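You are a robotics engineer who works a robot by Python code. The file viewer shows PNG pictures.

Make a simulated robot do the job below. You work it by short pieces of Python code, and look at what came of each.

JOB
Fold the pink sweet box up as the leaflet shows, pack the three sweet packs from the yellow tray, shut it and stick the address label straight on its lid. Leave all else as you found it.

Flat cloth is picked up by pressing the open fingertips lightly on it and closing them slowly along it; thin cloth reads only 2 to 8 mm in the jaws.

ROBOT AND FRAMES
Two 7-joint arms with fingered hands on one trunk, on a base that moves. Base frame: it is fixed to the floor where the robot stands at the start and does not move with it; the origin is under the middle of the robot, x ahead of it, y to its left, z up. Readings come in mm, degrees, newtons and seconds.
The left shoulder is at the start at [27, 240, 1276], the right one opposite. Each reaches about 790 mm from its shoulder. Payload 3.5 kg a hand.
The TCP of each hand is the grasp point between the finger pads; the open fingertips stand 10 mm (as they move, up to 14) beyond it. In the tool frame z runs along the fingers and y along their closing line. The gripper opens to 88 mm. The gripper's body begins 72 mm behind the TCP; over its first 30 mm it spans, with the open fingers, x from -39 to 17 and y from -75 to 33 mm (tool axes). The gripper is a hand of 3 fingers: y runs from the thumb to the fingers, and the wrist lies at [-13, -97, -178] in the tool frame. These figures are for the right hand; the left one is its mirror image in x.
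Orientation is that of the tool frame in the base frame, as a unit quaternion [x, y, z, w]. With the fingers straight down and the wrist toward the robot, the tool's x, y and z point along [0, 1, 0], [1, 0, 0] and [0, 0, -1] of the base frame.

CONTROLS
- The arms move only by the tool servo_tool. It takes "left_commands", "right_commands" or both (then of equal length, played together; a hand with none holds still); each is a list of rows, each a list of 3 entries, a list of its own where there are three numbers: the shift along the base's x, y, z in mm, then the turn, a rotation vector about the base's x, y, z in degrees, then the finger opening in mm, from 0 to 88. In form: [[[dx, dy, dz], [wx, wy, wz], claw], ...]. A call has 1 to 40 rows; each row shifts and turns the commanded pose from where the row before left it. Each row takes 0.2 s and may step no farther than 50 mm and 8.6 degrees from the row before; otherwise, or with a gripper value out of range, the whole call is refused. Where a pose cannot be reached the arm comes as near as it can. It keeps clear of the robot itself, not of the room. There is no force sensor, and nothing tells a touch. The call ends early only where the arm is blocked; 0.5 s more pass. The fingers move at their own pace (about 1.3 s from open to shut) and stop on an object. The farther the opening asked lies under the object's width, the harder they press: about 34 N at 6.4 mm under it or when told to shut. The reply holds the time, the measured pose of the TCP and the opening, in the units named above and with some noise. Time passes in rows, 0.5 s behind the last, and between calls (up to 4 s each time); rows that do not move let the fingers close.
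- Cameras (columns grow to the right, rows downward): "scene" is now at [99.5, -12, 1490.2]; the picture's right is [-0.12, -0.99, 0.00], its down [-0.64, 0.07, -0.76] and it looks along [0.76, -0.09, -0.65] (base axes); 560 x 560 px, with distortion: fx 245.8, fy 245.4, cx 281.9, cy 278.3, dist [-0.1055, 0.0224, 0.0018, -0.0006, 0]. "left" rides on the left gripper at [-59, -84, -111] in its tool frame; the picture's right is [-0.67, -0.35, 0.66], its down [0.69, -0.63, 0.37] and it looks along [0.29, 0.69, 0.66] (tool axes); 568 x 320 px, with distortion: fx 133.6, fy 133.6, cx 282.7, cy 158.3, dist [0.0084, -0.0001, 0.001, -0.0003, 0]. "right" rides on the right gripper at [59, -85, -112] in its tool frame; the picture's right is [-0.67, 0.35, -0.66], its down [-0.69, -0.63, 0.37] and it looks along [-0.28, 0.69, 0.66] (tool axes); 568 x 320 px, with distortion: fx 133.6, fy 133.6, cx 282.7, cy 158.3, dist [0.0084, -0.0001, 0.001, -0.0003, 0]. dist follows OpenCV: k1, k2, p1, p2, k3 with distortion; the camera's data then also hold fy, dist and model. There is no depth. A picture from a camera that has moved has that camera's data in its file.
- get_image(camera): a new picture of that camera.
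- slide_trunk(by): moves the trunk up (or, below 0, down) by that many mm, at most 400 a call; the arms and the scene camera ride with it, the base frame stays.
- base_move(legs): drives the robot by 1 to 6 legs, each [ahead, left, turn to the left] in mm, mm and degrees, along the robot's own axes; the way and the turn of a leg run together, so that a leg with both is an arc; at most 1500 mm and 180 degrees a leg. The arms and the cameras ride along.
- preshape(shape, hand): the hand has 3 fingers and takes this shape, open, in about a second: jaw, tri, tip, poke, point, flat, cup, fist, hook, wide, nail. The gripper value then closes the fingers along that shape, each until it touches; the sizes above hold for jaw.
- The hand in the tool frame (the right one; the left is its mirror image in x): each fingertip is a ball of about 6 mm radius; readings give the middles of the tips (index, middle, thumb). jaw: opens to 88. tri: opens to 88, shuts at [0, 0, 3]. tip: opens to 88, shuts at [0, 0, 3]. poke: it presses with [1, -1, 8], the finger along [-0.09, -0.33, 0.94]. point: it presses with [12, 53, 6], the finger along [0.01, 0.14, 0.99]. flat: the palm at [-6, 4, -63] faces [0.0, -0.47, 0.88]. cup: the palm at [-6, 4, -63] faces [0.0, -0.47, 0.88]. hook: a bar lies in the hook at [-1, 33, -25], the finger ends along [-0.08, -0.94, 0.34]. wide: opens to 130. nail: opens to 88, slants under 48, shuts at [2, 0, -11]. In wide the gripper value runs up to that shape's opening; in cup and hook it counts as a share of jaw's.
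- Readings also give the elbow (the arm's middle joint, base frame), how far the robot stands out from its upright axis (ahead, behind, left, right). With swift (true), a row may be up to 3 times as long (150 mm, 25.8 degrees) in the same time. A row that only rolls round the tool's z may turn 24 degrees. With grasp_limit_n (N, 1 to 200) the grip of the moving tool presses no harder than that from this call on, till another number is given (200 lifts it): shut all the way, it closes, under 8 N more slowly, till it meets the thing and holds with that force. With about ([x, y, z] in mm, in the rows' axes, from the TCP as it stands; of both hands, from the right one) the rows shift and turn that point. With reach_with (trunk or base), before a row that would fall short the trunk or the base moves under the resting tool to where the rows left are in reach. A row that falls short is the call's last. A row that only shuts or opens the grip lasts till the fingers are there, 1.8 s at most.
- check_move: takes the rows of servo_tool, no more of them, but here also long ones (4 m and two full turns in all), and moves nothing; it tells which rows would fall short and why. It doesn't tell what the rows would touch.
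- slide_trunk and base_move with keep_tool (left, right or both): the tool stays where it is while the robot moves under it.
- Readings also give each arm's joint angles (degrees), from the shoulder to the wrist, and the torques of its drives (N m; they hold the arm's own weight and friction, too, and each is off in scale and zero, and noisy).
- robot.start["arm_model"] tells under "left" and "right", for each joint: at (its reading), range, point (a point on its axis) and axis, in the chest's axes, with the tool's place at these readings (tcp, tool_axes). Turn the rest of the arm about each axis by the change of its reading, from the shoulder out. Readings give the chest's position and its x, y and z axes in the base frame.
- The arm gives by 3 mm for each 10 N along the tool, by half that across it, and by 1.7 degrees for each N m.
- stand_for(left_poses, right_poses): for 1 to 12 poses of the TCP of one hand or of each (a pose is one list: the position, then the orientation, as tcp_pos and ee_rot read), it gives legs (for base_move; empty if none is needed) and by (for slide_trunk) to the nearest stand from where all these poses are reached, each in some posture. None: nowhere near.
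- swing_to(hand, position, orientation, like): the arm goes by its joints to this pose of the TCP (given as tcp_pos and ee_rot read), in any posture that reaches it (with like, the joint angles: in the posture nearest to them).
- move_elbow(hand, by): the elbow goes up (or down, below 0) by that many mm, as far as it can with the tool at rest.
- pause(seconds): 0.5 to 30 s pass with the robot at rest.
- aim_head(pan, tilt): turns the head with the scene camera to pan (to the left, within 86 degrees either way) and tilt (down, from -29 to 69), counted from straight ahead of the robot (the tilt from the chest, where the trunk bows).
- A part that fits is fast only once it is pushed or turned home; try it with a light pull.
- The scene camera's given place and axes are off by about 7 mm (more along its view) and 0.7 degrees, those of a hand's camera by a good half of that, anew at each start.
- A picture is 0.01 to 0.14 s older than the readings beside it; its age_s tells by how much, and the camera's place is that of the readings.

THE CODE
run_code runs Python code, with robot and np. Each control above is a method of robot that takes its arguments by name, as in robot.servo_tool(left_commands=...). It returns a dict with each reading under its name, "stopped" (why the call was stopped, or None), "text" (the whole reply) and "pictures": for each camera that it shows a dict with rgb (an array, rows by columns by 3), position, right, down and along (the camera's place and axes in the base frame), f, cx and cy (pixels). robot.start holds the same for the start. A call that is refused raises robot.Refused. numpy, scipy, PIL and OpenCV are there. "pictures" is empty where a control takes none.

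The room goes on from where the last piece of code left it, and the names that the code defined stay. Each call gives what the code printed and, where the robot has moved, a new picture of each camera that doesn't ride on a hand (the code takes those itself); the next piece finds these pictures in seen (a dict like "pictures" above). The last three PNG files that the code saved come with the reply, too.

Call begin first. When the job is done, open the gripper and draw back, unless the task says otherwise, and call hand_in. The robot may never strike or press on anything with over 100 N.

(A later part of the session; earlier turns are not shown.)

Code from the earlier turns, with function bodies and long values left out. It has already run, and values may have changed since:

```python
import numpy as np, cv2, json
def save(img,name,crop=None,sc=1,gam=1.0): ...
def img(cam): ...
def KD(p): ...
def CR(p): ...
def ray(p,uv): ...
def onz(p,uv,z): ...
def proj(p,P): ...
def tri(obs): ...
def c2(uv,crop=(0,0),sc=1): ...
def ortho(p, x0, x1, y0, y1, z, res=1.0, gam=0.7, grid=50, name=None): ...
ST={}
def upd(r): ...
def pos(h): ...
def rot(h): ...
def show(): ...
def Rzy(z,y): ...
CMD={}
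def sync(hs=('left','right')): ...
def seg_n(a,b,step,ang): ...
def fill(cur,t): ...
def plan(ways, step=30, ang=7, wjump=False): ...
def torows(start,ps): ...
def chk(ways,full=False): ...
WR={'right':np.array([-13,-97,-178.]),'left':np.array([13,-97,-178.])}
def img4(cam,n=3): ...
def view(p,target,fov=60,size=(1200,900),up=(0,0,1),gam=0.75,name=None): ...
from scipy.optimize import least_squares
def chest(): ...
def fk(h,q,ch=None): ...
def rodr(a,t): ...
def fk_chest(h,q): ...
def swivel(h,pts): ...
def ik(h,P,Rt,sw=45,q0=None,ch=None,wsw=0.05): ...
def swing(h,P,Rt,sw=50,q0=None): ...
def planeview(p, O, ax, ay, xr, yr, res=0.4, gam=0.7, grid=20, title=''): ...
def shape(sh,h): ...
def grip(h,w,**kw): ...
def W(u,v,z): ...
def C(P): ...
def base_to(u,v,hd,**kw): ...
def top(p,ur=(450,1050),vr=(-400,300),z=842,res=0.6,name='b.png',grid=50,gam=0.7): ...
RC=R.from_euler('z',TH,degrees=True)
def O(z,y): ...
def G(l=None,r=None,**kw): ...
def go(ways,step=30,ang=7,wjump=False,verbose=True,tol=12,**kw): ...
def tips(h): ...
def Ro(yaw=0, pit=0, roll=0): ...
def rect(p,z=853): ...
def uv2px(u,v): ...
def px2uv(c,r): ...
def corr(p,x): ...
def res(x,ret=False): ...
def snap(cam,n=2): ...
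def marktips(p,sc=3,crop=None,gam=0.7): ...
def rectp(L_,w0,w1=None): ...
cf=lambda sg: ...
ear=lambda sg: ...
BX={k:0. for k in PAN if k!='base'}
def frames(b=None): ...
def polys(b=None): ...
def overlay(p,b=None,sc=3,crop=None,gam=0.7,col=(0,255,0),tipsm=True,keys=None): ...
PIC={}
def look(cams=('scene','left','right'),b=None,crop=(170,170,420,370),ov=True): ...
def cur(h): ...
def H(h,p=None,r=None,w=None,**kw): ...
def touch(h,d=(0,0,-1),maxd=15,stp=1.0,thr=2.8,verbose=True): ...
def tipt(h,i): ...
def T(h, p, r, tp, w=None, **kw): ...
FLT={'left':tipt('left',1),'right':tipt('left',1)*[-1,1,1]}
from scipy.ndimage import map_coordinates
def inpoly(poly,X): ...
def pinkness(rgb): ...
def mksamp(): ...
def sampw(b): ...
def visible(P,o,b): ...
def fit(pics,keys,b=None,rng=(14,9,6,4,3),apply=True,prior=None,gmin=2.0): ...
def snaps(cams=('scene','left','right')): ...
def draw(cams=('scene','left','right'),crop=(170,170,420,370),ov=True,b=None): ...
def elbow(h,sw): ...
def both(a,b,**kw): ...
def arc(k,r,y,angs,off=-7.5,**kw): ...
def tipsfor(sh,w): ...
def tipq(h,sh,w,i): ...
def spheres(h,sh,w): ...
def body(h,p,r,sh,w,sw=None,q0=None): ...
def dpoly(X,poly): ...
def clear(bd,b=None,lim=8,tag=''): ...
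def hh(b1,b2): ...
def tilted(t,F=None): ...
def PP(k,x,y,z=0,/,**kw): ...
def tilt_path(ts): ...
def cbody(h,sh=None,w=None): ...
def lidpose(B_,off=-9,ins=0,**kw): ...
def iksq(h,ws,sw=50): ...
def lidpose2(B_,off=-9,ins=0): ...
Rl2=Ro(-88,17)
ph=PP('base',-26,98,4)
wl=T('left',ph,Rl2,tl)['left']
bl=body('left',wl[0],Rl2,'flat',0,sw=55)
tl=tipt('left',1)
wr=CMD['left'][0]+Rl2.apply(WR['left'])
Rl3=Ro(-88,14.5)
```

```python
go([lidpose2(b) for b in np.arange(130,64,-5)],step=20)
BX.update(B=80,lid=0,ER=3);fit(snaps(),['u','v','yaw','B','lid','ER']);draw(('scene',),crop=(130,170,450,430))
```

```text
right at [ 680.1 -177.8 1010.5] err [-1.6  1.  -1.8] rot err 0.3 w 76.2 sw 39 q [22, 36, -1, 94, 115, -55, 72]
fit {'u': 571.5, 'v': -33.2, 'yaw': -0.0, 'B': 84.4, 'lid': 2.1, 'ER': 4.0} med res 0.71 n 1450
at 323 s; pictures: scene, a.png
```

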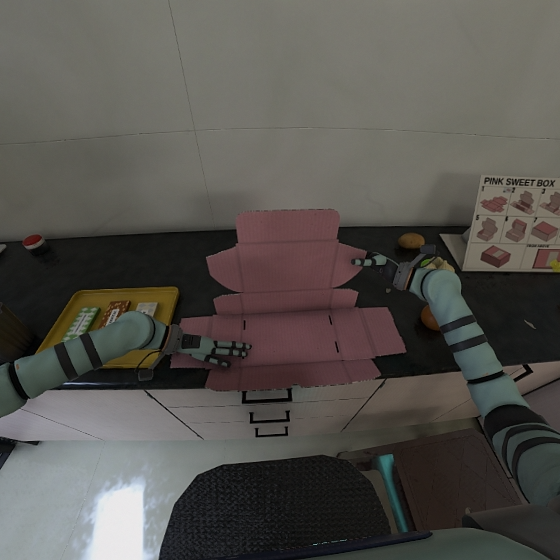

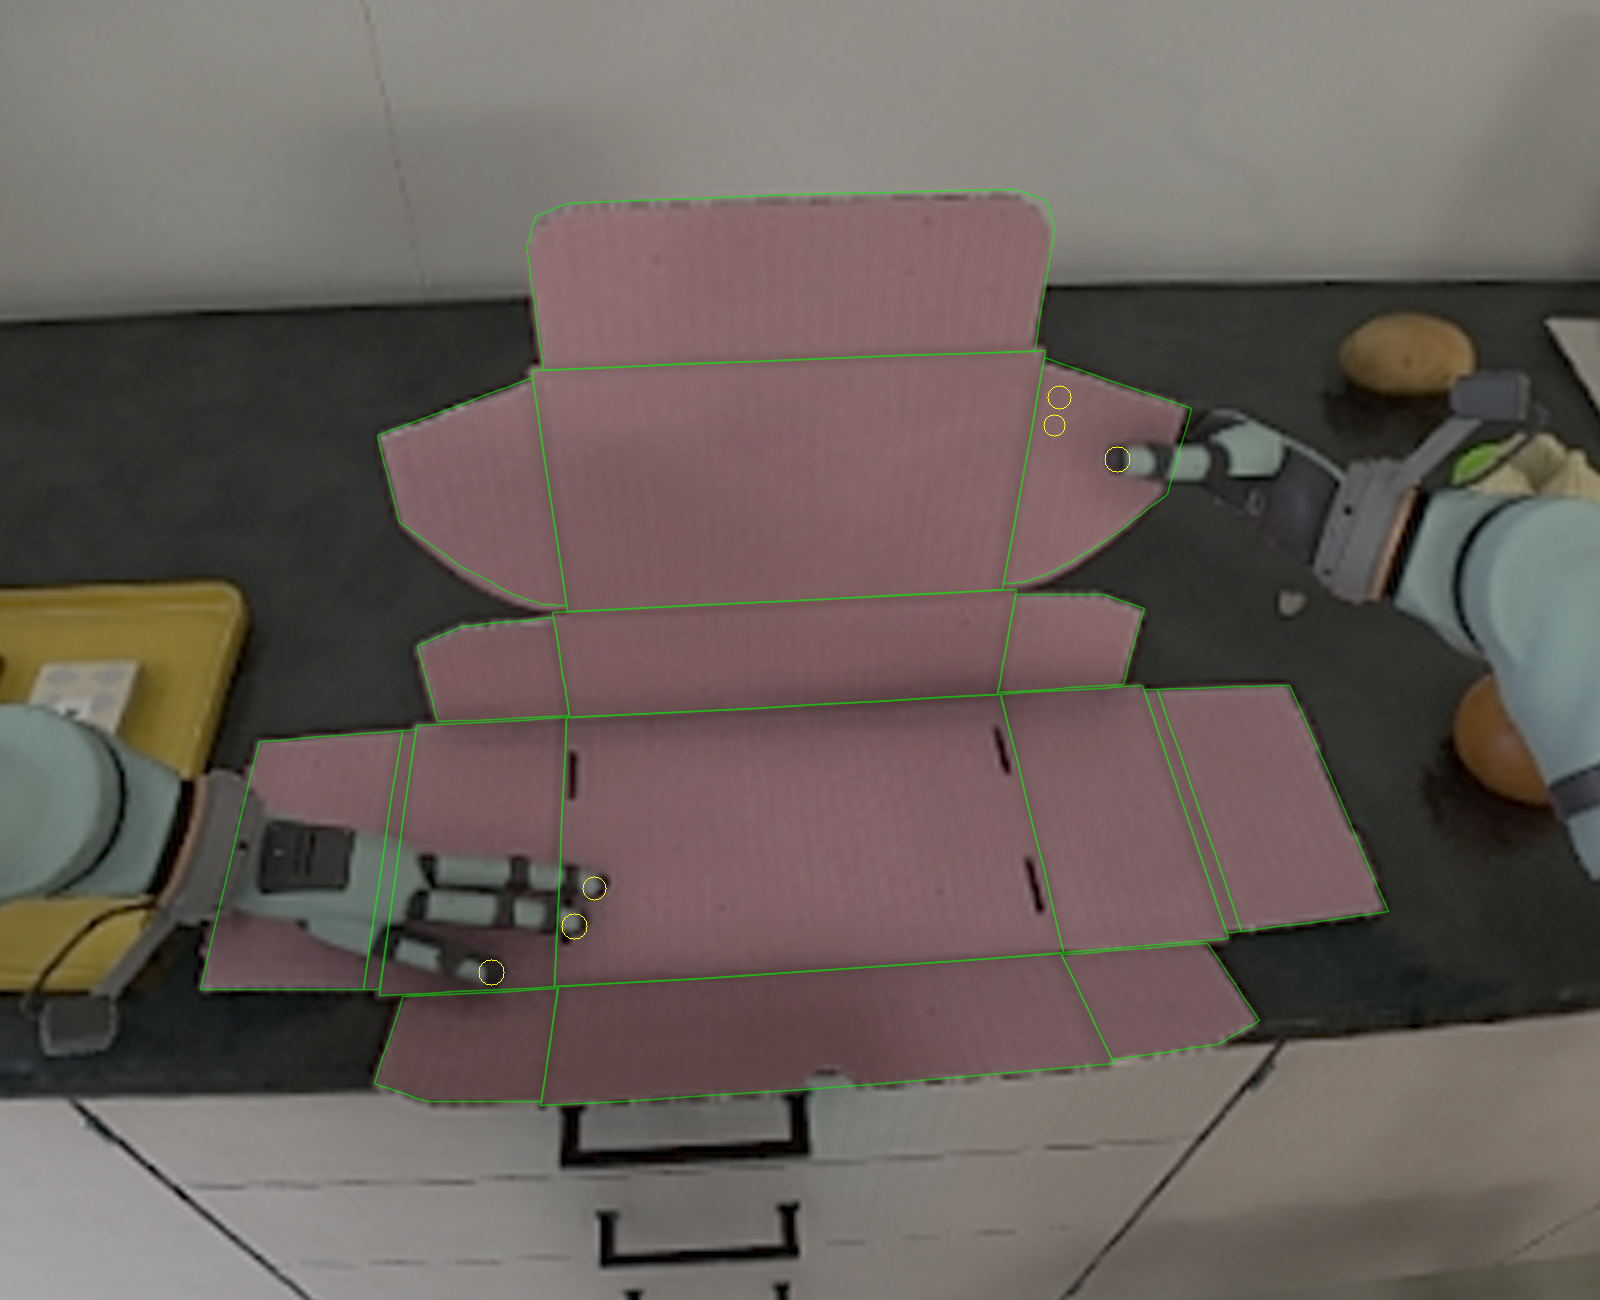

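```python
go([lidpose2(b) for b in list(np.arange(70,136,5))+[138]],step=20)
go([lidpose2(b) for b in np.arange(130,69,-5)],step=20)
BX.update(B=88,lid=0,ER=3);fit(snaps(),['u','v','yaw','B','lid','ER'])
w=lidpose2(72,ins=-70);go(w)
go(H('right',[560,-300,1050],Ro(50,10)))
fit(snaps(),['u','v','yaw','B','lid','ER','F']);draw(('scene','right'),crop=(130,170,450,430))
```

```text
right at [ 490.1 -177.5  967.1] err [-1.2  1.  -0. ] rot err 0.1 w 76.9 sw 46 q [-10, 36, 9, 130, 102, -59, 47]
right at [ 666.7 -177.1 1014.7] err [-1.2  2.2 -0.2] rot err 0.3 w 76.2 sw 38 q [20, 36, 0, 97, 115, -55, 67]
fit {'u': 571.3, 'v': -33.1, 'yaw': -0.1, 'B': 92.2, 'lid': 0.3, 'ER': 135.3} med res 0.82 n 1238
right at [ 659.3 -247.4 1014. ] err [-2.6  1.7 -1.7] rot err 0.2 w 76.2 sw 39 q [18, 39, 8, 90, 127, -65, 60]
right at [ 558.2 -300.2 1048.5] err [-1.8 -0.2 -1.5] rot err 0.3 w 76.2 sw 48 q [19, 59, 18, 117, 121, -102, 12]
fit {'u': 571.1, 'v': -33.1, 'yaw': -0.1, 'B': 92.8, 'lid': -1.1, 'ER': 135.3, 'F': 28.7} med res 0.72 n 1608
at 335 s; pictures: scene, a.png, b.png
```

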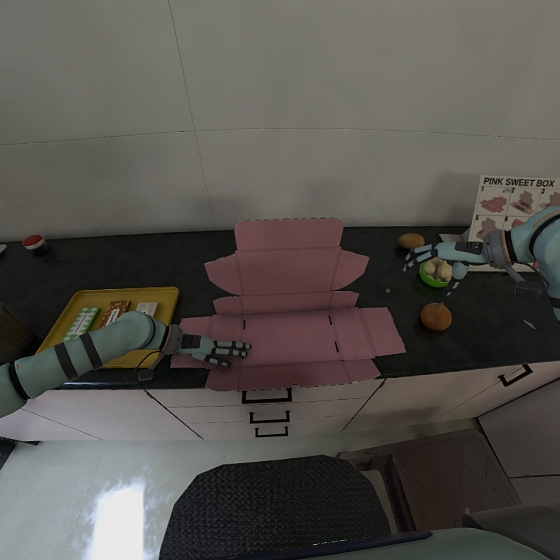

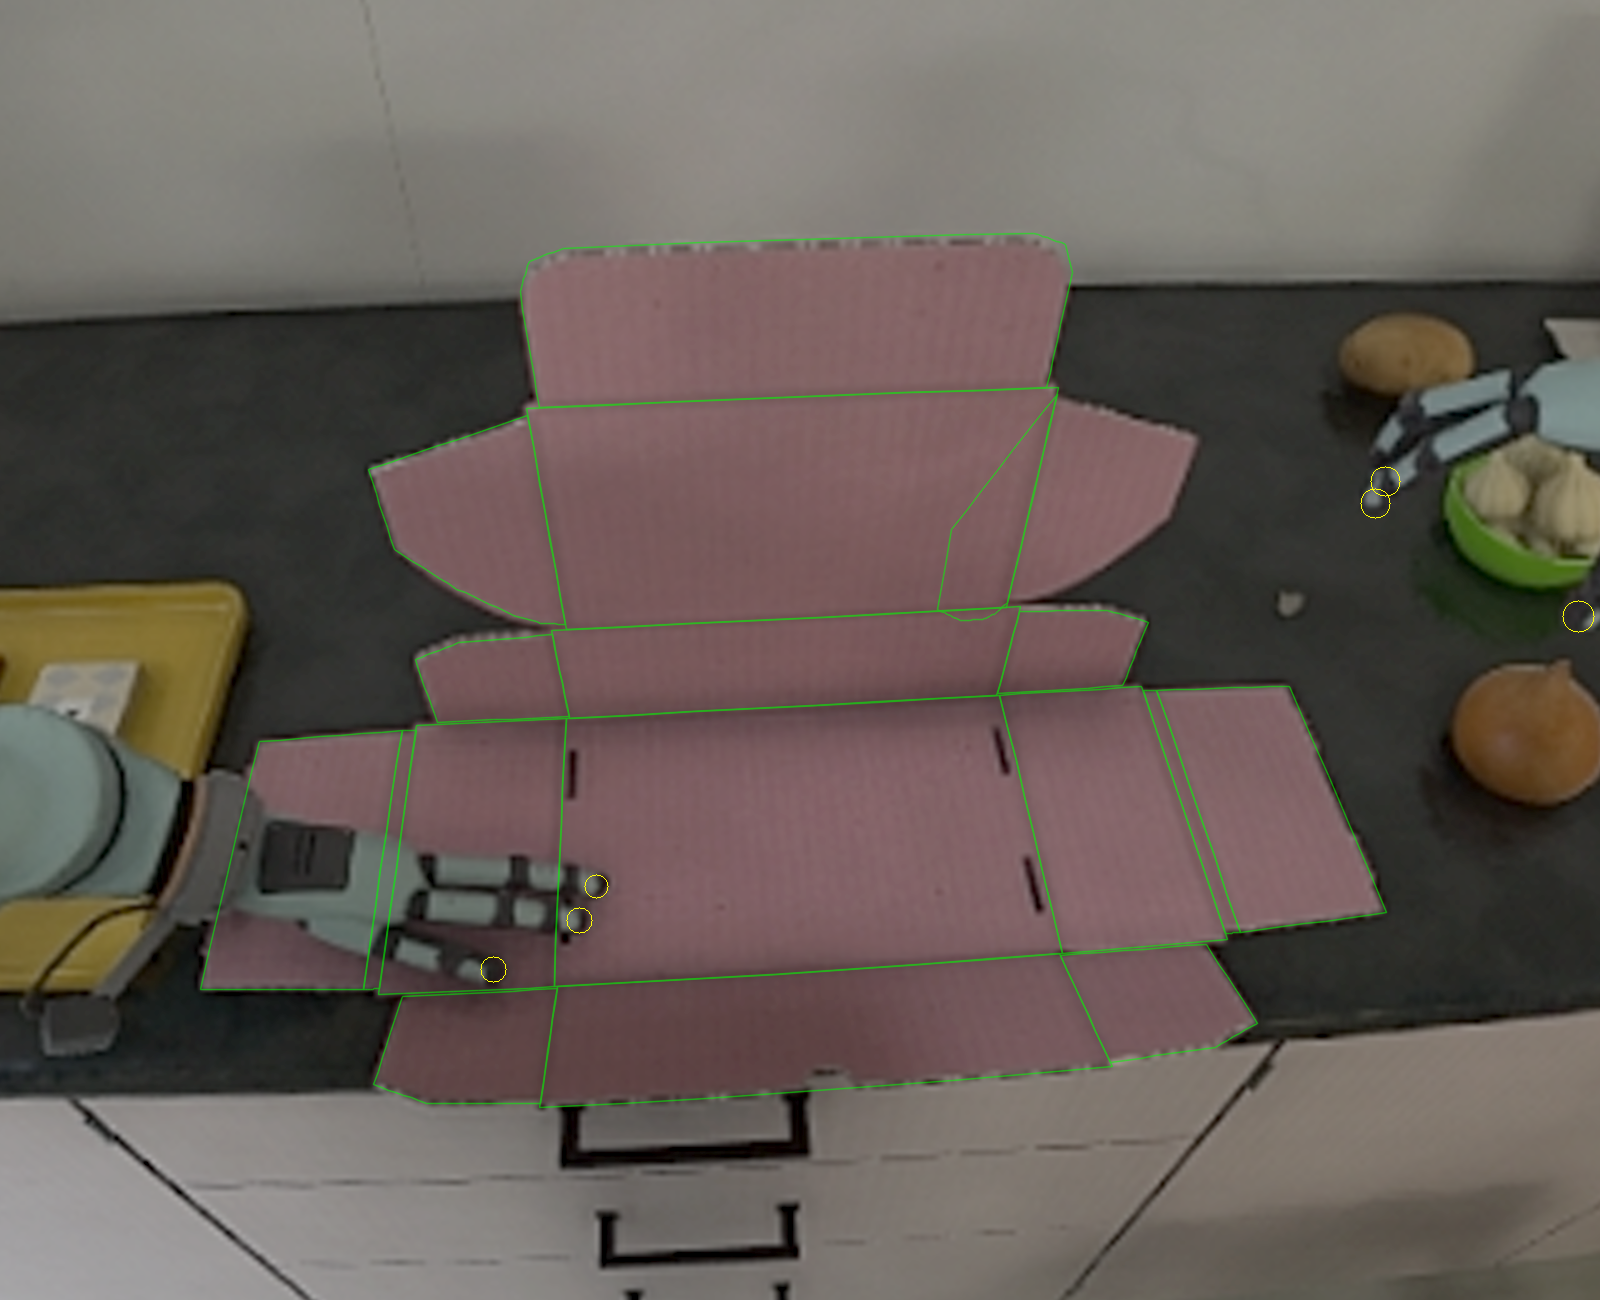

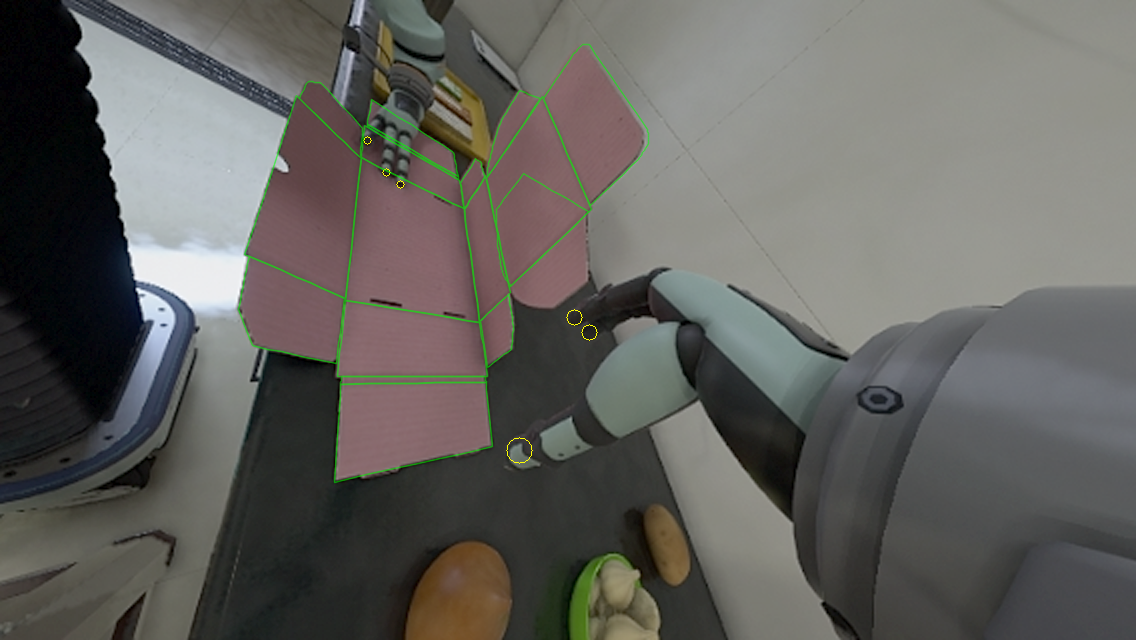

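```python
def fit(pics,keys,b=None,rng=(14,9,6,4,3),apply=True,gmin=2.0,mx=7,quiet=False):
    b=dict(b or BX);b0=dict(b);ims=[]
    for p in pics:
        f=cv2.GaussianBlur(p['rgb'].astype(np.float32),(0,0),0.6);ims.append((np.log(f.mean(-1)+10)*40,pinkness(f)))
    for k_ in rng:
        P,Dr=sampw(b);data=[]
        for p,(g,pk) in zip(pics,ims):
            o=C(p['position']);vis=visible(P,o,b);Pw=RC.apply(P);Pc=(Pw-p['position'])@CR(p).T
            vis&=(Pc[:,2]>20)&(np.hypot(Pc[:,0],Pc[:,1])<2.4*Pc[:,2])
            for (SP,SR) in p.get('occ',[]):
                D=P-o;Ln=np.linalg.norm(D,axis=1);Dn=D/Ln[:,None];t=Dn@(SP-o).T
                d2=((SP-o)**2).sum(1)[None]-t**2;vis&=~((d2<(SR[None]+2)**2)&(t>0)&(t<Ln[:,None])).any(1)
            idx=np.where(vis)[0]
            if not len(idx): continue
            uv=proj(p,Pw[idx]);t=proj(p,RC.apply(P[idx]+Dr[idx]))-uv;t/=np.linalg.norm(t,axis=1,keepdims=True)+1e-9;n=np.c_[-t[:,1],t[:,0]]
            Hh,Ww=g.shape;ok=(uv[:,0]>3)&(uv[:,0]<Ww-4)&(uv[:,1]>3)&(uv[:,1]<Hh-4)
            ss=np.arange(-k_-2,k_+2.01,0.5);gs=0;ps=0
            for tt in(-1.5,0,1.5):
                X=uv[:,None,:]+ss[None,:,None]*n[:,None,:]+tt*t[:,None,:]
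                gs=gs+map_coordinates(g,[X[...,1],X[...,0]],order=1,mode='nearest')/3;ps=ps+map_coordinates(pk,[X[...,1],X[...,0]],order=1,mode='nearest')/3
            gr=np.abs(gs[:,5:-3]-gs[:,3:-5])+40*np.abs(ps[:,5:-3]-ps[:,3:-5]);s2=ss[4:-4]
            gr=gr*(np.maximum(ps[:,8:],ps[:,:-8])>0.14)
            sc=np.minimum(gr,8+gr*0.3)*np.exp(-0.5*(s2/(k_*0.9))**2);j=sc.argmax(1);r_=np.arange(len(j))
            jj=np.clip(j,1,len(s2)-2);a_,b_,c_=gr[r_,jj-1],gr[r_,jj],gr[r_,jj+1];off=np.clip((a_-c_)/(2*(a_-2*b_+c_)-1e-9),-1,1)*0.5
            ok&=(gr[r_,j]>gmin)
            data.append((p,idx[ok],(uv+n*(s2[j]+off)[:,None])[ok],n[ok]))
        def f(x):
            bb={**b,**dict(zip(keys,x))};Pw=RC.apply(sampw(bb)[0])
            return np.concatenate([((proj(p,Pw[i])-t)*n).sum(1) for p,i,t,n in data if len(i)]+[(x-np.array([b0[k] for k in keys]))*0.02])
        xb=np.array([b[k] for k in keys],float)
        so=least_squares(lambda d:f(xb+d-100),np.full(len(keys),100.),bounds=(100-mx,100+mx),loss='cauchy',f_scale=max(0.6,k_/5),max_nfev=15)
        b.update(zip(keys,map(float,xb+so.x-100)))
    if not quiet: print('fit',{k:round(b[k],1) for k in keys},'med res %.2f'%np.median(np.abs(so.fun)),'n',len(so.fun))
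    if apply: BX.update(b)
    return b
def snaps(cams=('scene','left','right')):
    occ=[]
    for h in('left','right'):
        try: P,rad,nm=cbody(h,w=ST[h+'_width']);occ.append((P,rad,nm))
        except KeyError: pass
    for c in cams:
        PIC[c]=snap(c);o=C(PIC[c]['position'])
        PIC[c]['occ']=[(P[np.linalg.norm(P-o,axis=1)>rad+8],rad[np.linalg.norm(P-o,axis=1)>rad+8]) for P,rad,nm in occ]
    return [PIC[c] for c in cams]
BX['ER']=3
ps=snaps()
fit(ps,['u','v','yaw','z','B','lid','ER','F','T'],apply=False)
fit(ps,['u','v','yaw','B','lid','ER','F'],b={**BX,'z':851.5},apply=False)
fit(ps,['u','v','yaw','B','lid','ER','F'])
```

```text
fit {'u': 571.1, 'v': -33.0, 'yaw': -0.1, 'z': 853.7, 'B': 94.4, 'lid': -3.7, 'ER': -0.3, 'F': 28.6, 'T': 1.4} med res 0.62 n 1528
fit {'u': 571.2, 'v': -33.1, 'yaw': -0.0, 'B': 93.3, 'lid': -1.4, 'ER': -0.7, 'F': 29.3} med res 0.70 n 1515
fit {'u': 571.1, 'v': -33.1, 'yaw': -0.1, 'B': 94.0, 'lid': -2.7, 'ER': -0.7, 'F': 28.6} med res 0.63 n 1529
at 335 s; pictures: none, as the robot has not moved
```

```python
def lidback(B_,off=6,ins=0):
    M,t=frames({**BX,'B':B_,'lid':0})['lid']
    return T('right',t+M@np.array([80,-130+ins,off]),O([0.15,1,-0.1],[1,0,0]),tipq('right','jaw',76,2))
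go([lidback(100,ins=-80),lidback(100)],step=20)
go([lidback(b) for b in(95,90,85,80,78)],step=10)
fit(snaps(),['u','v','yaw','B','lid','ER'],b={**BX,'B':80,'lid':-3},apply=False)
go([lidback(b) for b in(85,90,100)],step=10)
fit(snaps(),['u','v','yaw','B','lid','ER'],b={**BX,'B':90,'lid':0})
```

```text
right at [ 654.2 -170.7 1007.8] err [-1.6  0.9 -0.6] rot err 0.3 w 76.2 sw 23 q [16, 23, 9, 105, 97, -58, 52]
right at [ 714.2 -171.3 1007.8] err [-1.8  0.4 -1.8] rot err 0.3 w 76.2 sw 21 q [26, 23, 8, 91, 99, -58, 46]
fit {'u': 570.8, 'v': -32.7, 'yaw': 0.1, 'B': 78.7, 'lid': -2.3, 'ER': 2.1} med res 0.69 n 1208
right at [ 653.9 -169.7 1007. ] err [-1.9  1.9 -1.4] rot err 0.3 w 76.2 sw 23 q [16, 23, 9, 105, 97, -58, 52]
fit {'u': 571.3, 'v': -31.8, 'yaw': 0.1, 'B': 81.6, 'lid': -2.1, 'ER': 0.1} med res 0.72 n 1247
at 343 s; pictures: scene
```

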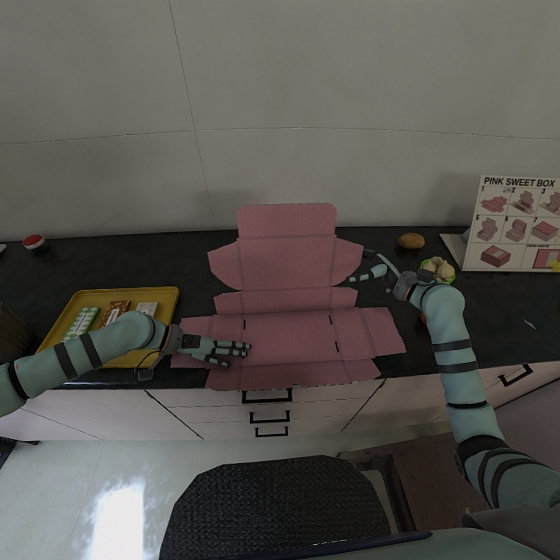

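```python
go([lidpose2(76),lidpose2(85),lidpose2(91)],step=10)
fit(snaps(),['u','v','yaw','B','lid','ER'],b={**BX,'B':90,'lid':0},apply=False)
go([lidpose2(76)],step=10)
fit(snaps(),['u','v','yaw','B','lid','ER'],b={**BX,'B':87,'lid':0});draw(('scene','left'),crop=(130,170,450,430))
```

```text
right at [ 606.9 -177.2 1011.2] err [-1.9 -0.  -1.5] rot err 0.2 w 76.2 sw 28 q [12, 28, 10, 109, 109, -66, 51]
fit {'u': 571.9, 'v': -31.8, 'yaw': 0.0, 'B': 95.4, 'lid': -3.3, 'ER': 1.5} med res 0.70 n 1260
right at [ 649.9 -175.5 1015.7] err [-1.2  1.6 -0.9] rot err 0.4 w 76.2 sw 30 q [18, 29, 7, 100, 111, -63, 65]
fit {'u': 571.6, 'v': -32.8, 'yaw': -0.1, 'B': 95.2, 'lid': -2.8, 'ER': 1.6} med res 0.64 n 1272
at 347 s; pictures: scene, a.png, b.png
```

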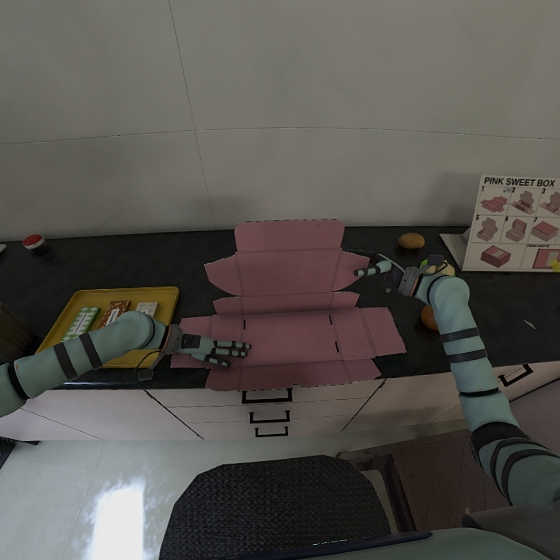

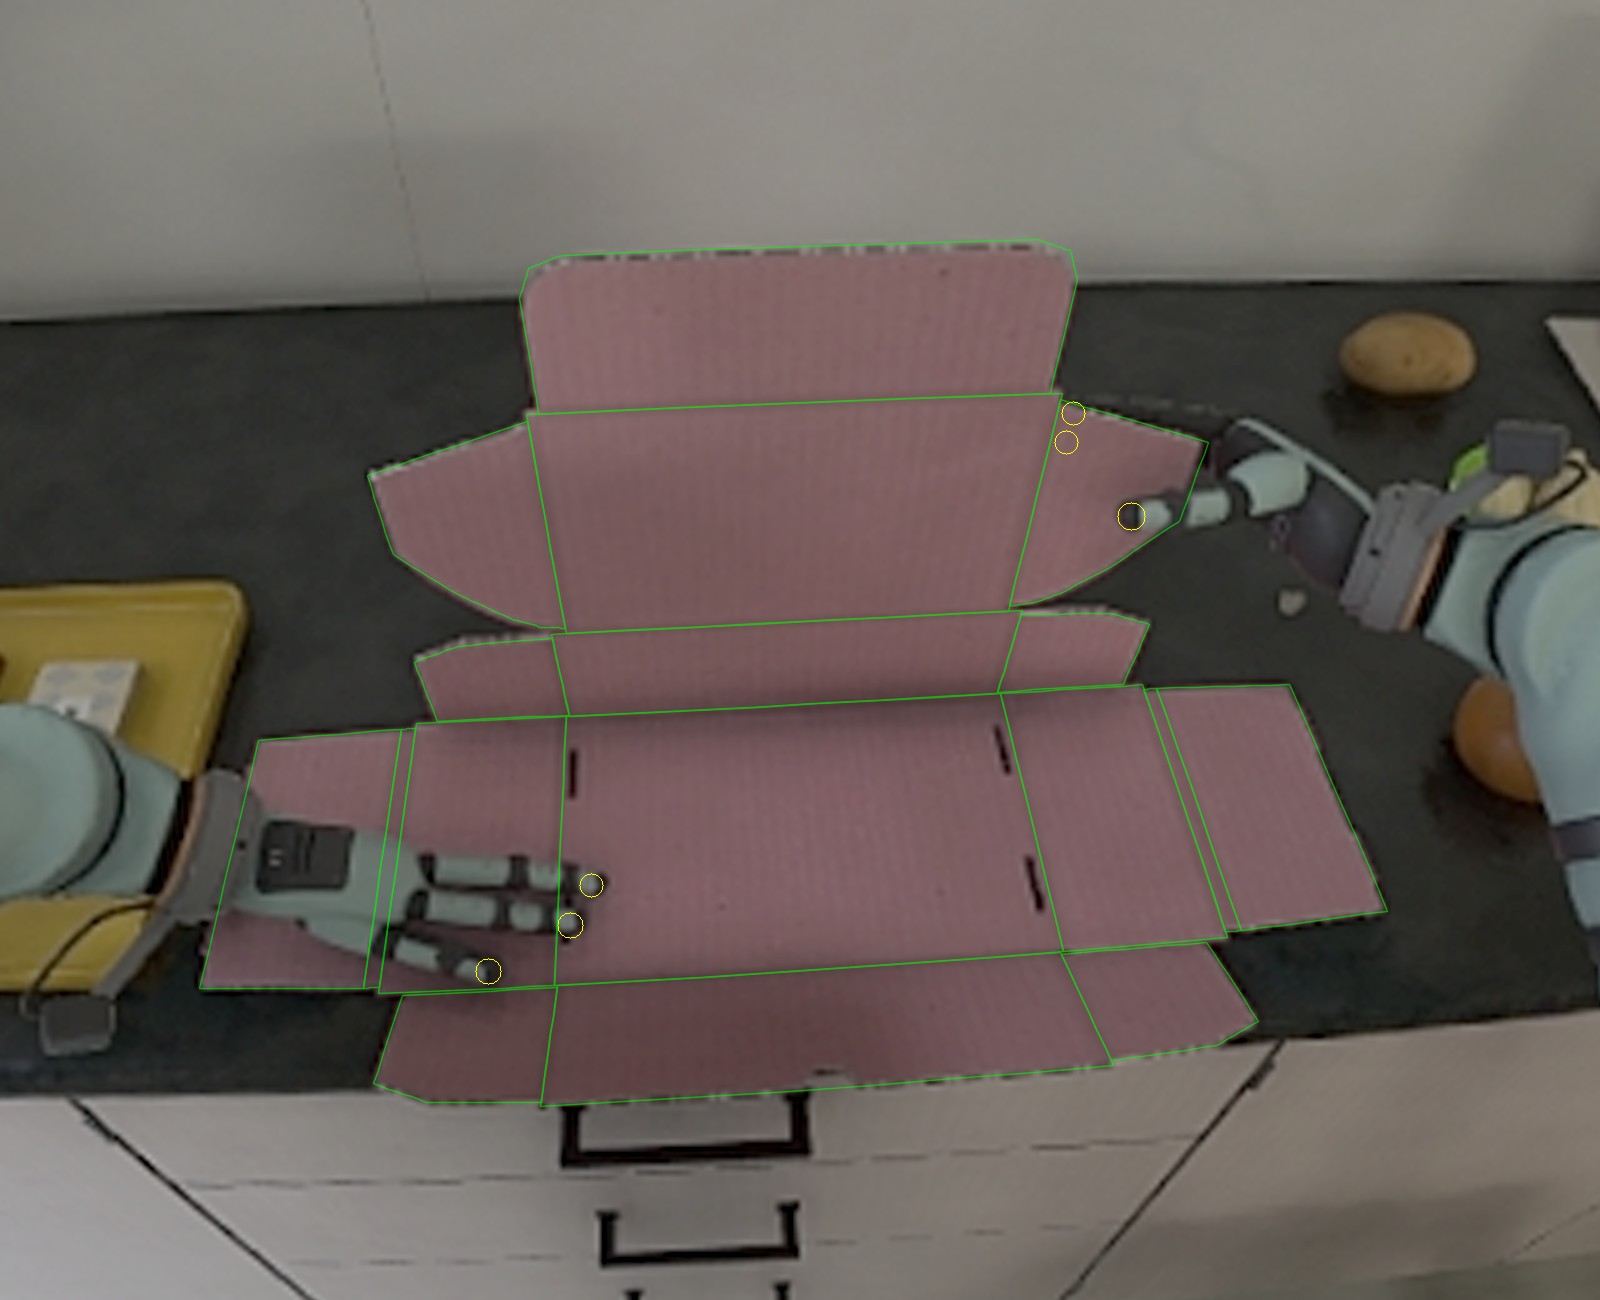

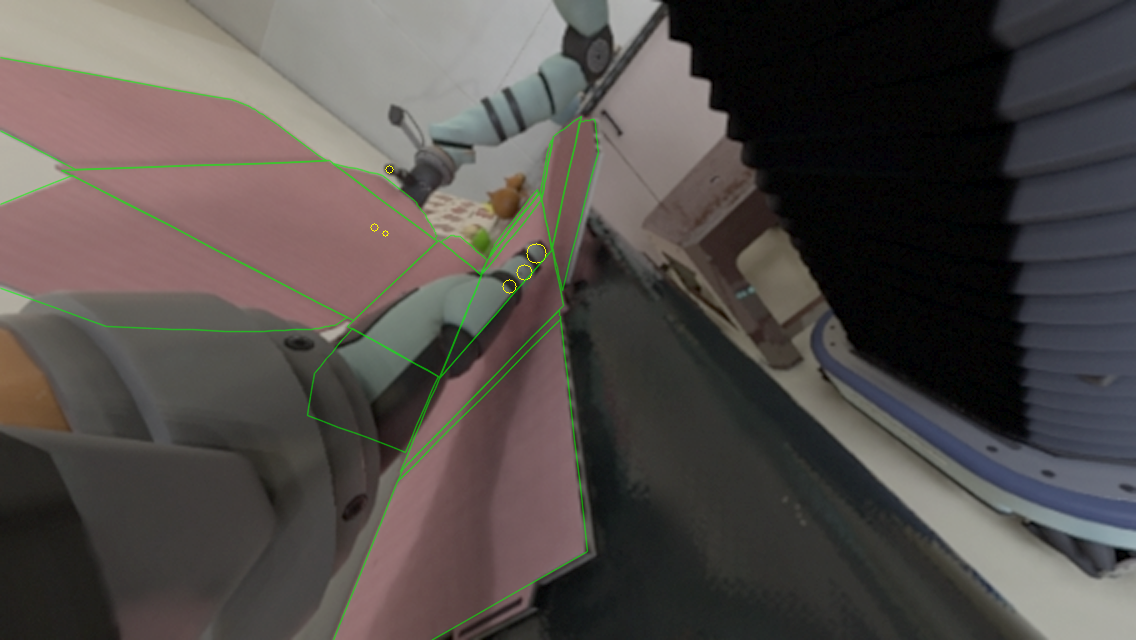

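```python
go([lidback(100),lidback(94),lidback(88.5)],step=8);go([lidback(100),lidback(100,ins=-80)],step=15)
fit(snaps(),['u','v','yaw','B','lid','ER'],b={**BX,'B':89,'lid':-2})
go(H('right',[470,-330,1010],Ro(60,5)));shape('flat','right')
go(H('left',cur('left')+[0,0,50]),step=10)
Rl2=Ro(-85,0);ph=PP('base',32,60,4);wl=T('left',ph,Rl2,tl)['left']
bl=body('left',wl[0],Rl2,'flat',0,sw=55)
for F_ in(90,120,140): clear(bl,{**BX,'F':F_},22,'L%d'%F_)
Rf=Ro(55,3);tr=FLT['right']
ws=[T('right',PP('F',60,15,-9,F=f),Rf,tr) for f in(25,60,90,120,140)]
for w,f in zip(ws,(25,60,90,120,140)):
    br=body('right',w['right'][0],Rf,'flat',0,sw=40);clear(br,{**BX,'F':f},12,'R%d'%f)
print(hh(bl,br))
chk([T('right',PP('F',95,15,-25,F=25),Rf,tr)]+ws);chk(T('left',ph,Rl2,tl))
```

```text
right at [ 686.5 -170.1 1011.1] err [-1.3  1.2 -0.8] rot err 0.3 w 76.2 sw 23 q [22, 24, 8, 98, 99, -58, 50]
right at [ 655.3 -251.  1006.9] err [-1.   0.3 -1.5] rot err 0.2 w 76.2 sw 28 q [16, 30, 16, 97, 114, -65, 45]
fit {'u': 571.1, 'v': -32.9, 'yaw': 0.0, 'B': 87.1, 'lid': -1.6, 'ER': 2.4} med res 0.57 n 1271
right at [ 469.1 -329.7 1008. ] err [-0.9  0.3 -2. ] rot err 0.2 w 76.2 sw 50 q [1, 57, 30, 124, 134, -112, 4]
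left at [532.6 148.3 855. ] err [-1.2 -1.2 -1.2] rot err 0.3 w 0.3 sw 88 q [48, 62, -61, 106, 125, -48, -49]
L90 midtip-base:-2 midtip-table:1 idxtip-base:3 idxtip-table:7 mid-base:15 mid-table:18 idx-base:20
L120 midtip-base:-2 midtip-table:1 idxtip-base:3 idxtip-table:7 mid-base:15 thumb-FL:18 mid-table:18 idx-base:20
L140 thumb-FL:-3 midtip-base:-2 thumb-F:-2 thumbtip-F:1 midtip-table:1 idxtip-base:3 thumbtip-FL:4 idxtip-table:7
R25 midtip-F:-6 mid-F:-2 idxtip-F:1 idx-F:9
R60 mid-F:-3 midtip-F:-3 idxtip-F:12
R90 midtip-F:-0 mid-F:6
R120 midtip-F:0
R140 midtip-F:1
idxtip-midtip 89
right hand would fall short: row 1, 2, 3, 4, 5, 6 (row 1: joint 1, 4 at its end (1 is at the shoulder); short by 143.0 mm and 3.0 degrees; another posture of the arm reaches the last pose; with reach_with the robot looks for a place from which the rows are in reach)
right fingertips at the last pose, as now bent (base frame): [[506.0, -117.0, 905.0], [526.0, -123.0, 902.0], [466.0, -123.0, 925.0]]
every row is in reach
left fingertips at the last pose, as now bent (base frame): [[583.0, -55.0, 862.0], [600.0, -63.0, 857.0], [560.0, -22.0, 884.0]]
at 358 s; pictures: scene
```

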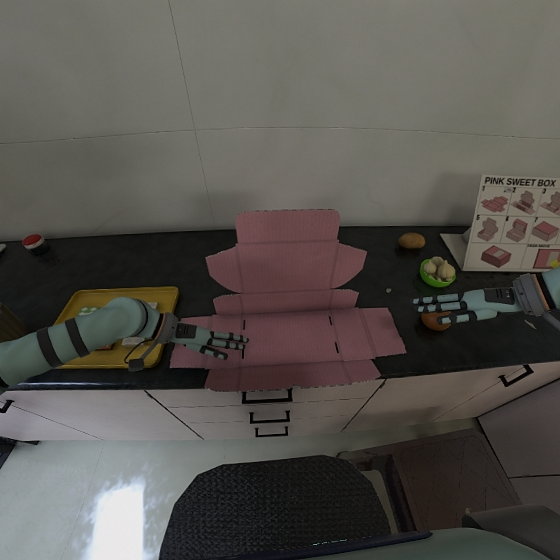

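```python
go(H('left',cur('left')+[0,20,70],Rl2))
r=upd(robot.slide_trunk(by=100,keep_tool='both'));print(ST['chest position']);sync();robot.aim_head(pan=-3,tilt=50)
ph=PP('base',46,62,4);wl=T('left',ph,Rl2,tl)['left']
bl=body('left',wl[0],Rl2,'flat',0,sw=55)
for F_ in(120,140): clear(bl,{**BX,'F':F_},22,'L%d'%F_)
Rf=Ro(55,3)
ws=[T('right',PP('F',60,15,-9,F=f),Rf,tr) for f in(25,60,90,120,140)]
pre=[T('right',PP('F',95,35,-25,F=25)+[0,0,80],Rf,tr),T('right',PP('F',95,15,-22,F=25),Rf,tr),T('right',PP('F',60,15,-18,F=25),Rf,tr)]
chk(pre+ws);chk(T('left',ph-[0,0,10],Rl2,tl));show()
```

```text
left at [533.5 169.7 924.7] err [-0.3  0.2 -1.5] rot err 0.3 w 0.3 sw 95 q [66, 70, -68, 116, 116, -55, -20]
[109.1, 0.5, 1275.9]
L120 midtip-base:-2 midtip-table:1 idxtip-base:3 idxtip-table:7 mid-base:15 mid-table:18 idx-base:20
L140 midtip-base:-2 midtip-table:1 idxtip-base:3 idxtip-table:7 thumb-F:8 thumb-FL:9 thumbtip-F:10 thumbtip-FL:11
right hand would fall short: row 1 (row 1: joint 4 at its end (1 is at the shoulder); short by 38.0 mm and 1.0 degrees; another posture of the arm reaches the last pose; with reach_with the robot looks for a place from which the rows are in reach)
right fingertips at the last pose, as now bent (base frame): [[506.0, -119.0, 906.0], [526.0, -126.0, 902.0], [467.0, -125.0, 927.0]]
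every row is in reach
left fingertips at the last pose, as now bent (base frame): [[597.0, -55.0, 854.0], [615.0, -62.0, 848.0], [574.0, -21.0, 875.0]]
left [552.4  87.7 924.3] y [-0.06, -1.0, -0.0] z [0.0, -0.0, -1.0] w 0.3 flat q [54.3, 58.3, -72.9, 100.9, 111.3, -49.6, -33.1] elb [417.9, 412.7, 1199.7]
right [ 415.1 -394.7 1008.2] y [0.62, 0.78, 0.09] z [0.05, 0.07, -1.0] w 0.3 flat q [-1.6, 40.0, 21.7, 116.6, 118.1, -114.8, -8.6] elb [98.7, -447.5, 1051.4]
t 361.6 base [123.7, -2.0, -7.3] chest [109.1, 0.5, 1275.9]
at 363 s; pictures: scene
```

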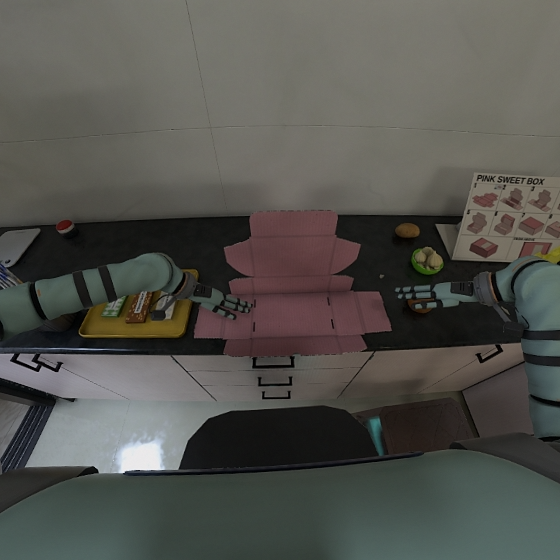

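```python
go([T('left',ph+[0,0,40],Rl2,tl),T('left',ph+[0,0,3],Rl2,tl)],step=15)
touch('left',thr=3.5,maxd=12,stp=2)
pre=[T('right',[410,-260,930],Rf,tr),T('right',[400,-200,872],Rf,tr),T('right',PP('F',95,25,-22,F=25),Rf,tr),T('right',PP('F',60,25,-18,F=25),Rf,tr)]
go(pre,step=20)
go([T('right',PP('F',60,25,-9,F=f),Rf,tr) for f in np.arange(25,101,7.5)],step=10)
CROP=(150,170,430,390)
BX['F']=98;fit(snaps(),['u','v','yaw','F']);draw(crop=CROP)
```

```text
left at [600.6 114.2 848.1] err [-0.2  0.8 -0.2] rot err 0.1 w 0.3 sw 84 q [54, 36, -71, 69, 115, -53, -46]
left touch [(-0.4, 858.0, 12.5), (0.8, 858.4, 12.4), (-0.2, 857.9, 13.9), (0.8, 858.4, 12.7), (1.1, 857.9, 12.2), (-0.2, 856.4, 11.6)] 
 tips [[597.4, 34.5, 857.3], [618.1, 26.9, 856.4], [570.7, 65.1, 876.9]] cmd [600.8 113.4 836.3]
right at [ 379.8 -121.5  849.6] err [ 0.1 -0.9  1.8] rot err 0.3 w 0.3 sw 14 q [-22, 14, -15, 126, 58, -82, -18]
right at [ 440.  -122.4  900.6] err [-3.2 -1.9  1.2] rot err 0.6 w 0.3 sw 19 q [-7, 16, -12, 126, 66, -95, -5]
fit {'u': 594.8, 'v': -35.1, 'yaw': 2.0, 'F': 80.6} med res 1.06 n 760
at 378 s; pictures: scene, a.png, b.png, c.png
```

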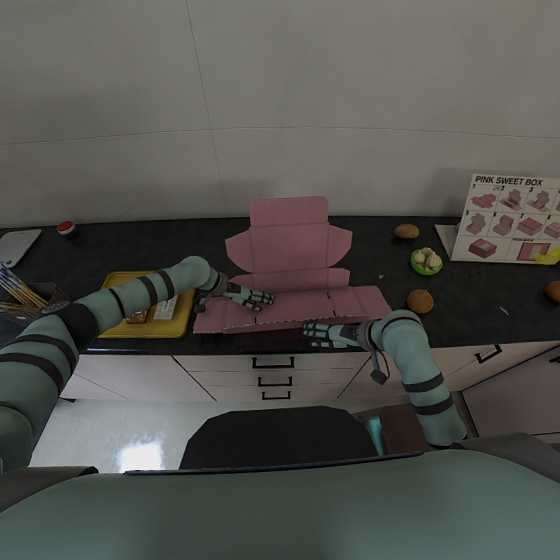

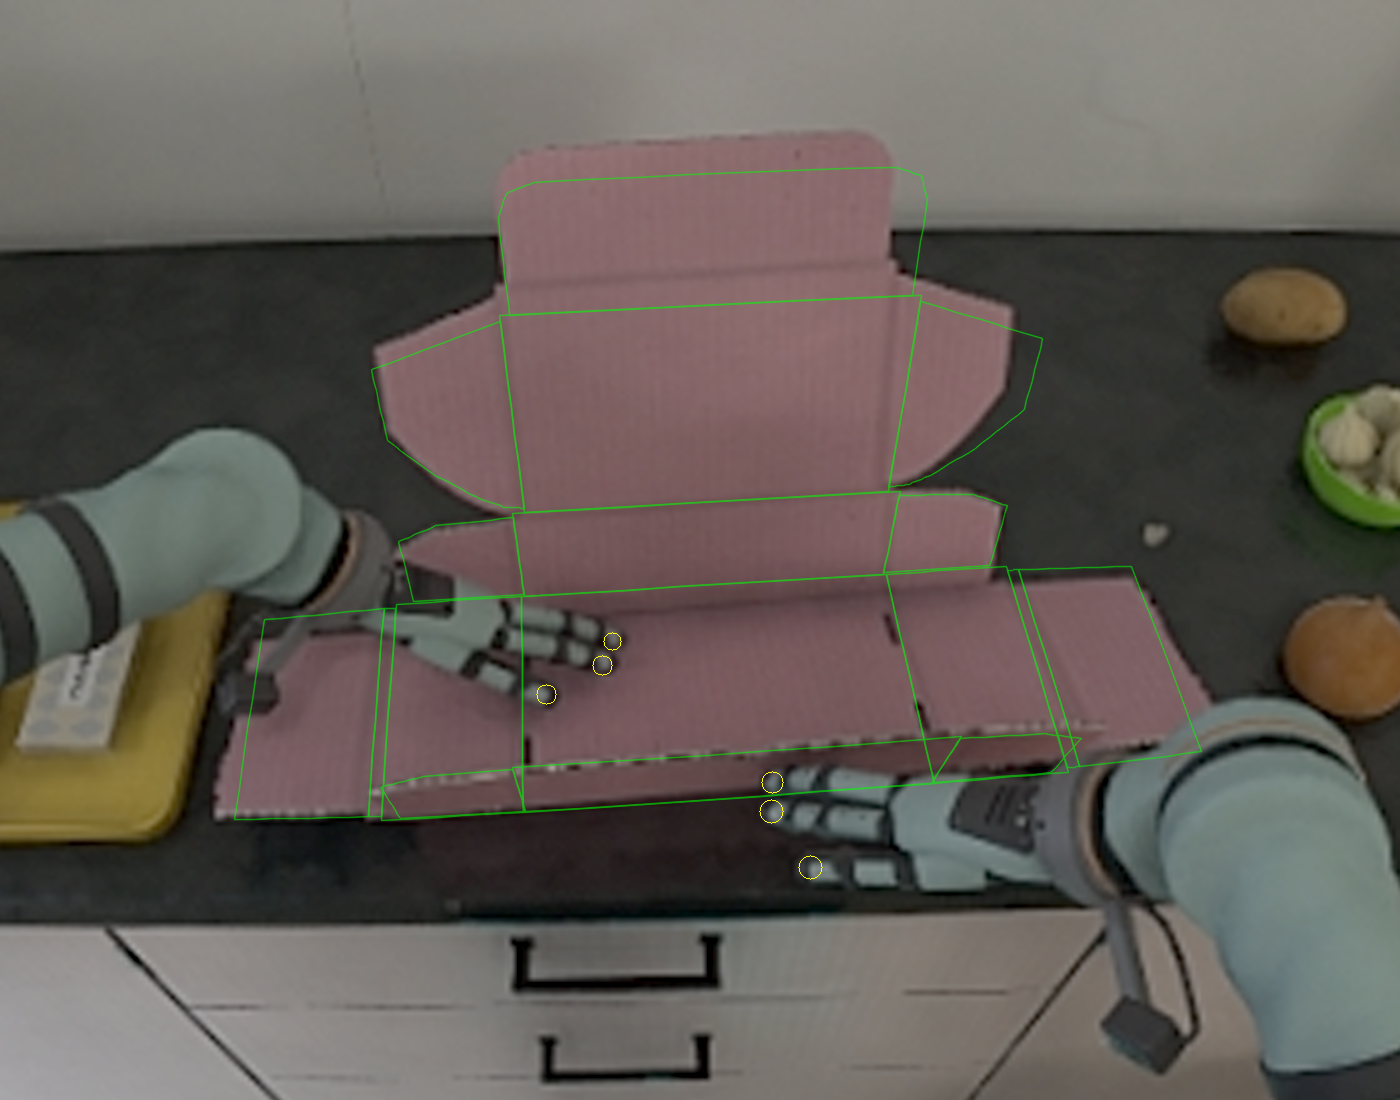

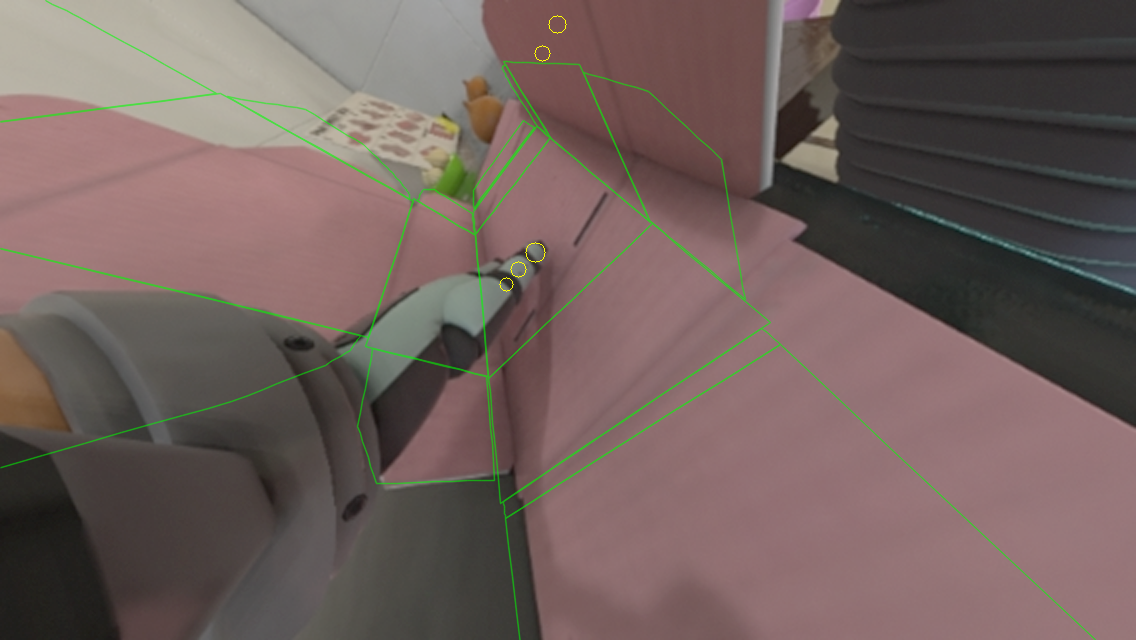

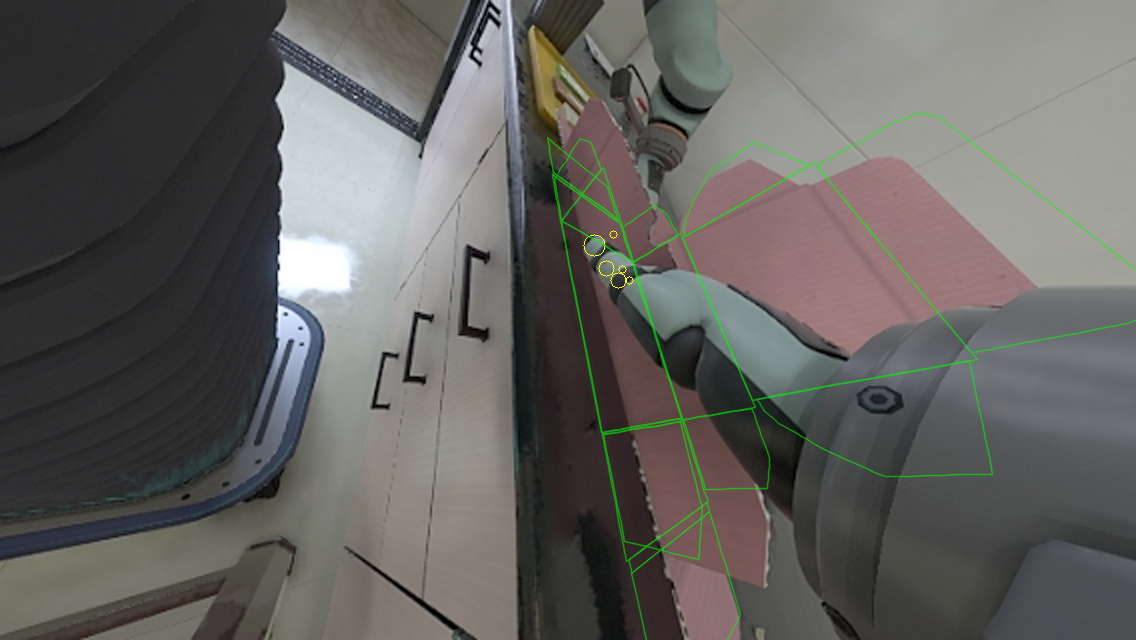

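```python
b=fit(list(PIC.values()),['u','v','z','yaw','pitch','F'],b={**BX,'pitch':12,'z':868,'u':586,'F':70},apply=False)
go([T('right',PP('F',60,25,-12,F=f,u=572,v=-33,yaw=0),Rf,tr) for f in(90,75,60,45,35)],step=8)
go(H('left',cur('left')+[0,0,40]),step=10)
go(H('left',cur('left')+[-40,60,90]))
BX.update(u=580,yaw=1.5,F=45);fit(snaps(),['u','v','yaw','F','B','lid']);draw(('scene',),crop=CROP)
```

```text
fit {'u': 582.2, 'v': -35.8, 'z': 869.8, 'yaw': 3.3, 'pitch': 13.3, 'F': 62.4} med res 0.61 n 1093
right at [ 386.  -121.7  863.2] err [-0.5 -1.1 -0.1] rot err 0.1 w 0.3 sw 16 q [-20, 15, -15, 128, 59, -85, -14]
left at [600.  115.5 875.9] err [-0.8  2.  -0.4] rot err 0.2 w 0.3 sw 86 q [56, 38, -72, 74, 116, -54, -42]
left at [560.5 174.4 966. ] err [-0.3  0.9 -0.3] rot err 0.1 w 0.3 sw 92 q [59, 59, -71, 98, 119, -56, -34]
fit {'u': 580.1, 'v': -32.9, 'yaw': 3.2, 'F': 36.6, 'B': 86.8, 'lid': -1.4} med res 0.64 n 1333
at 384 s; pictures: scene, a.png
```

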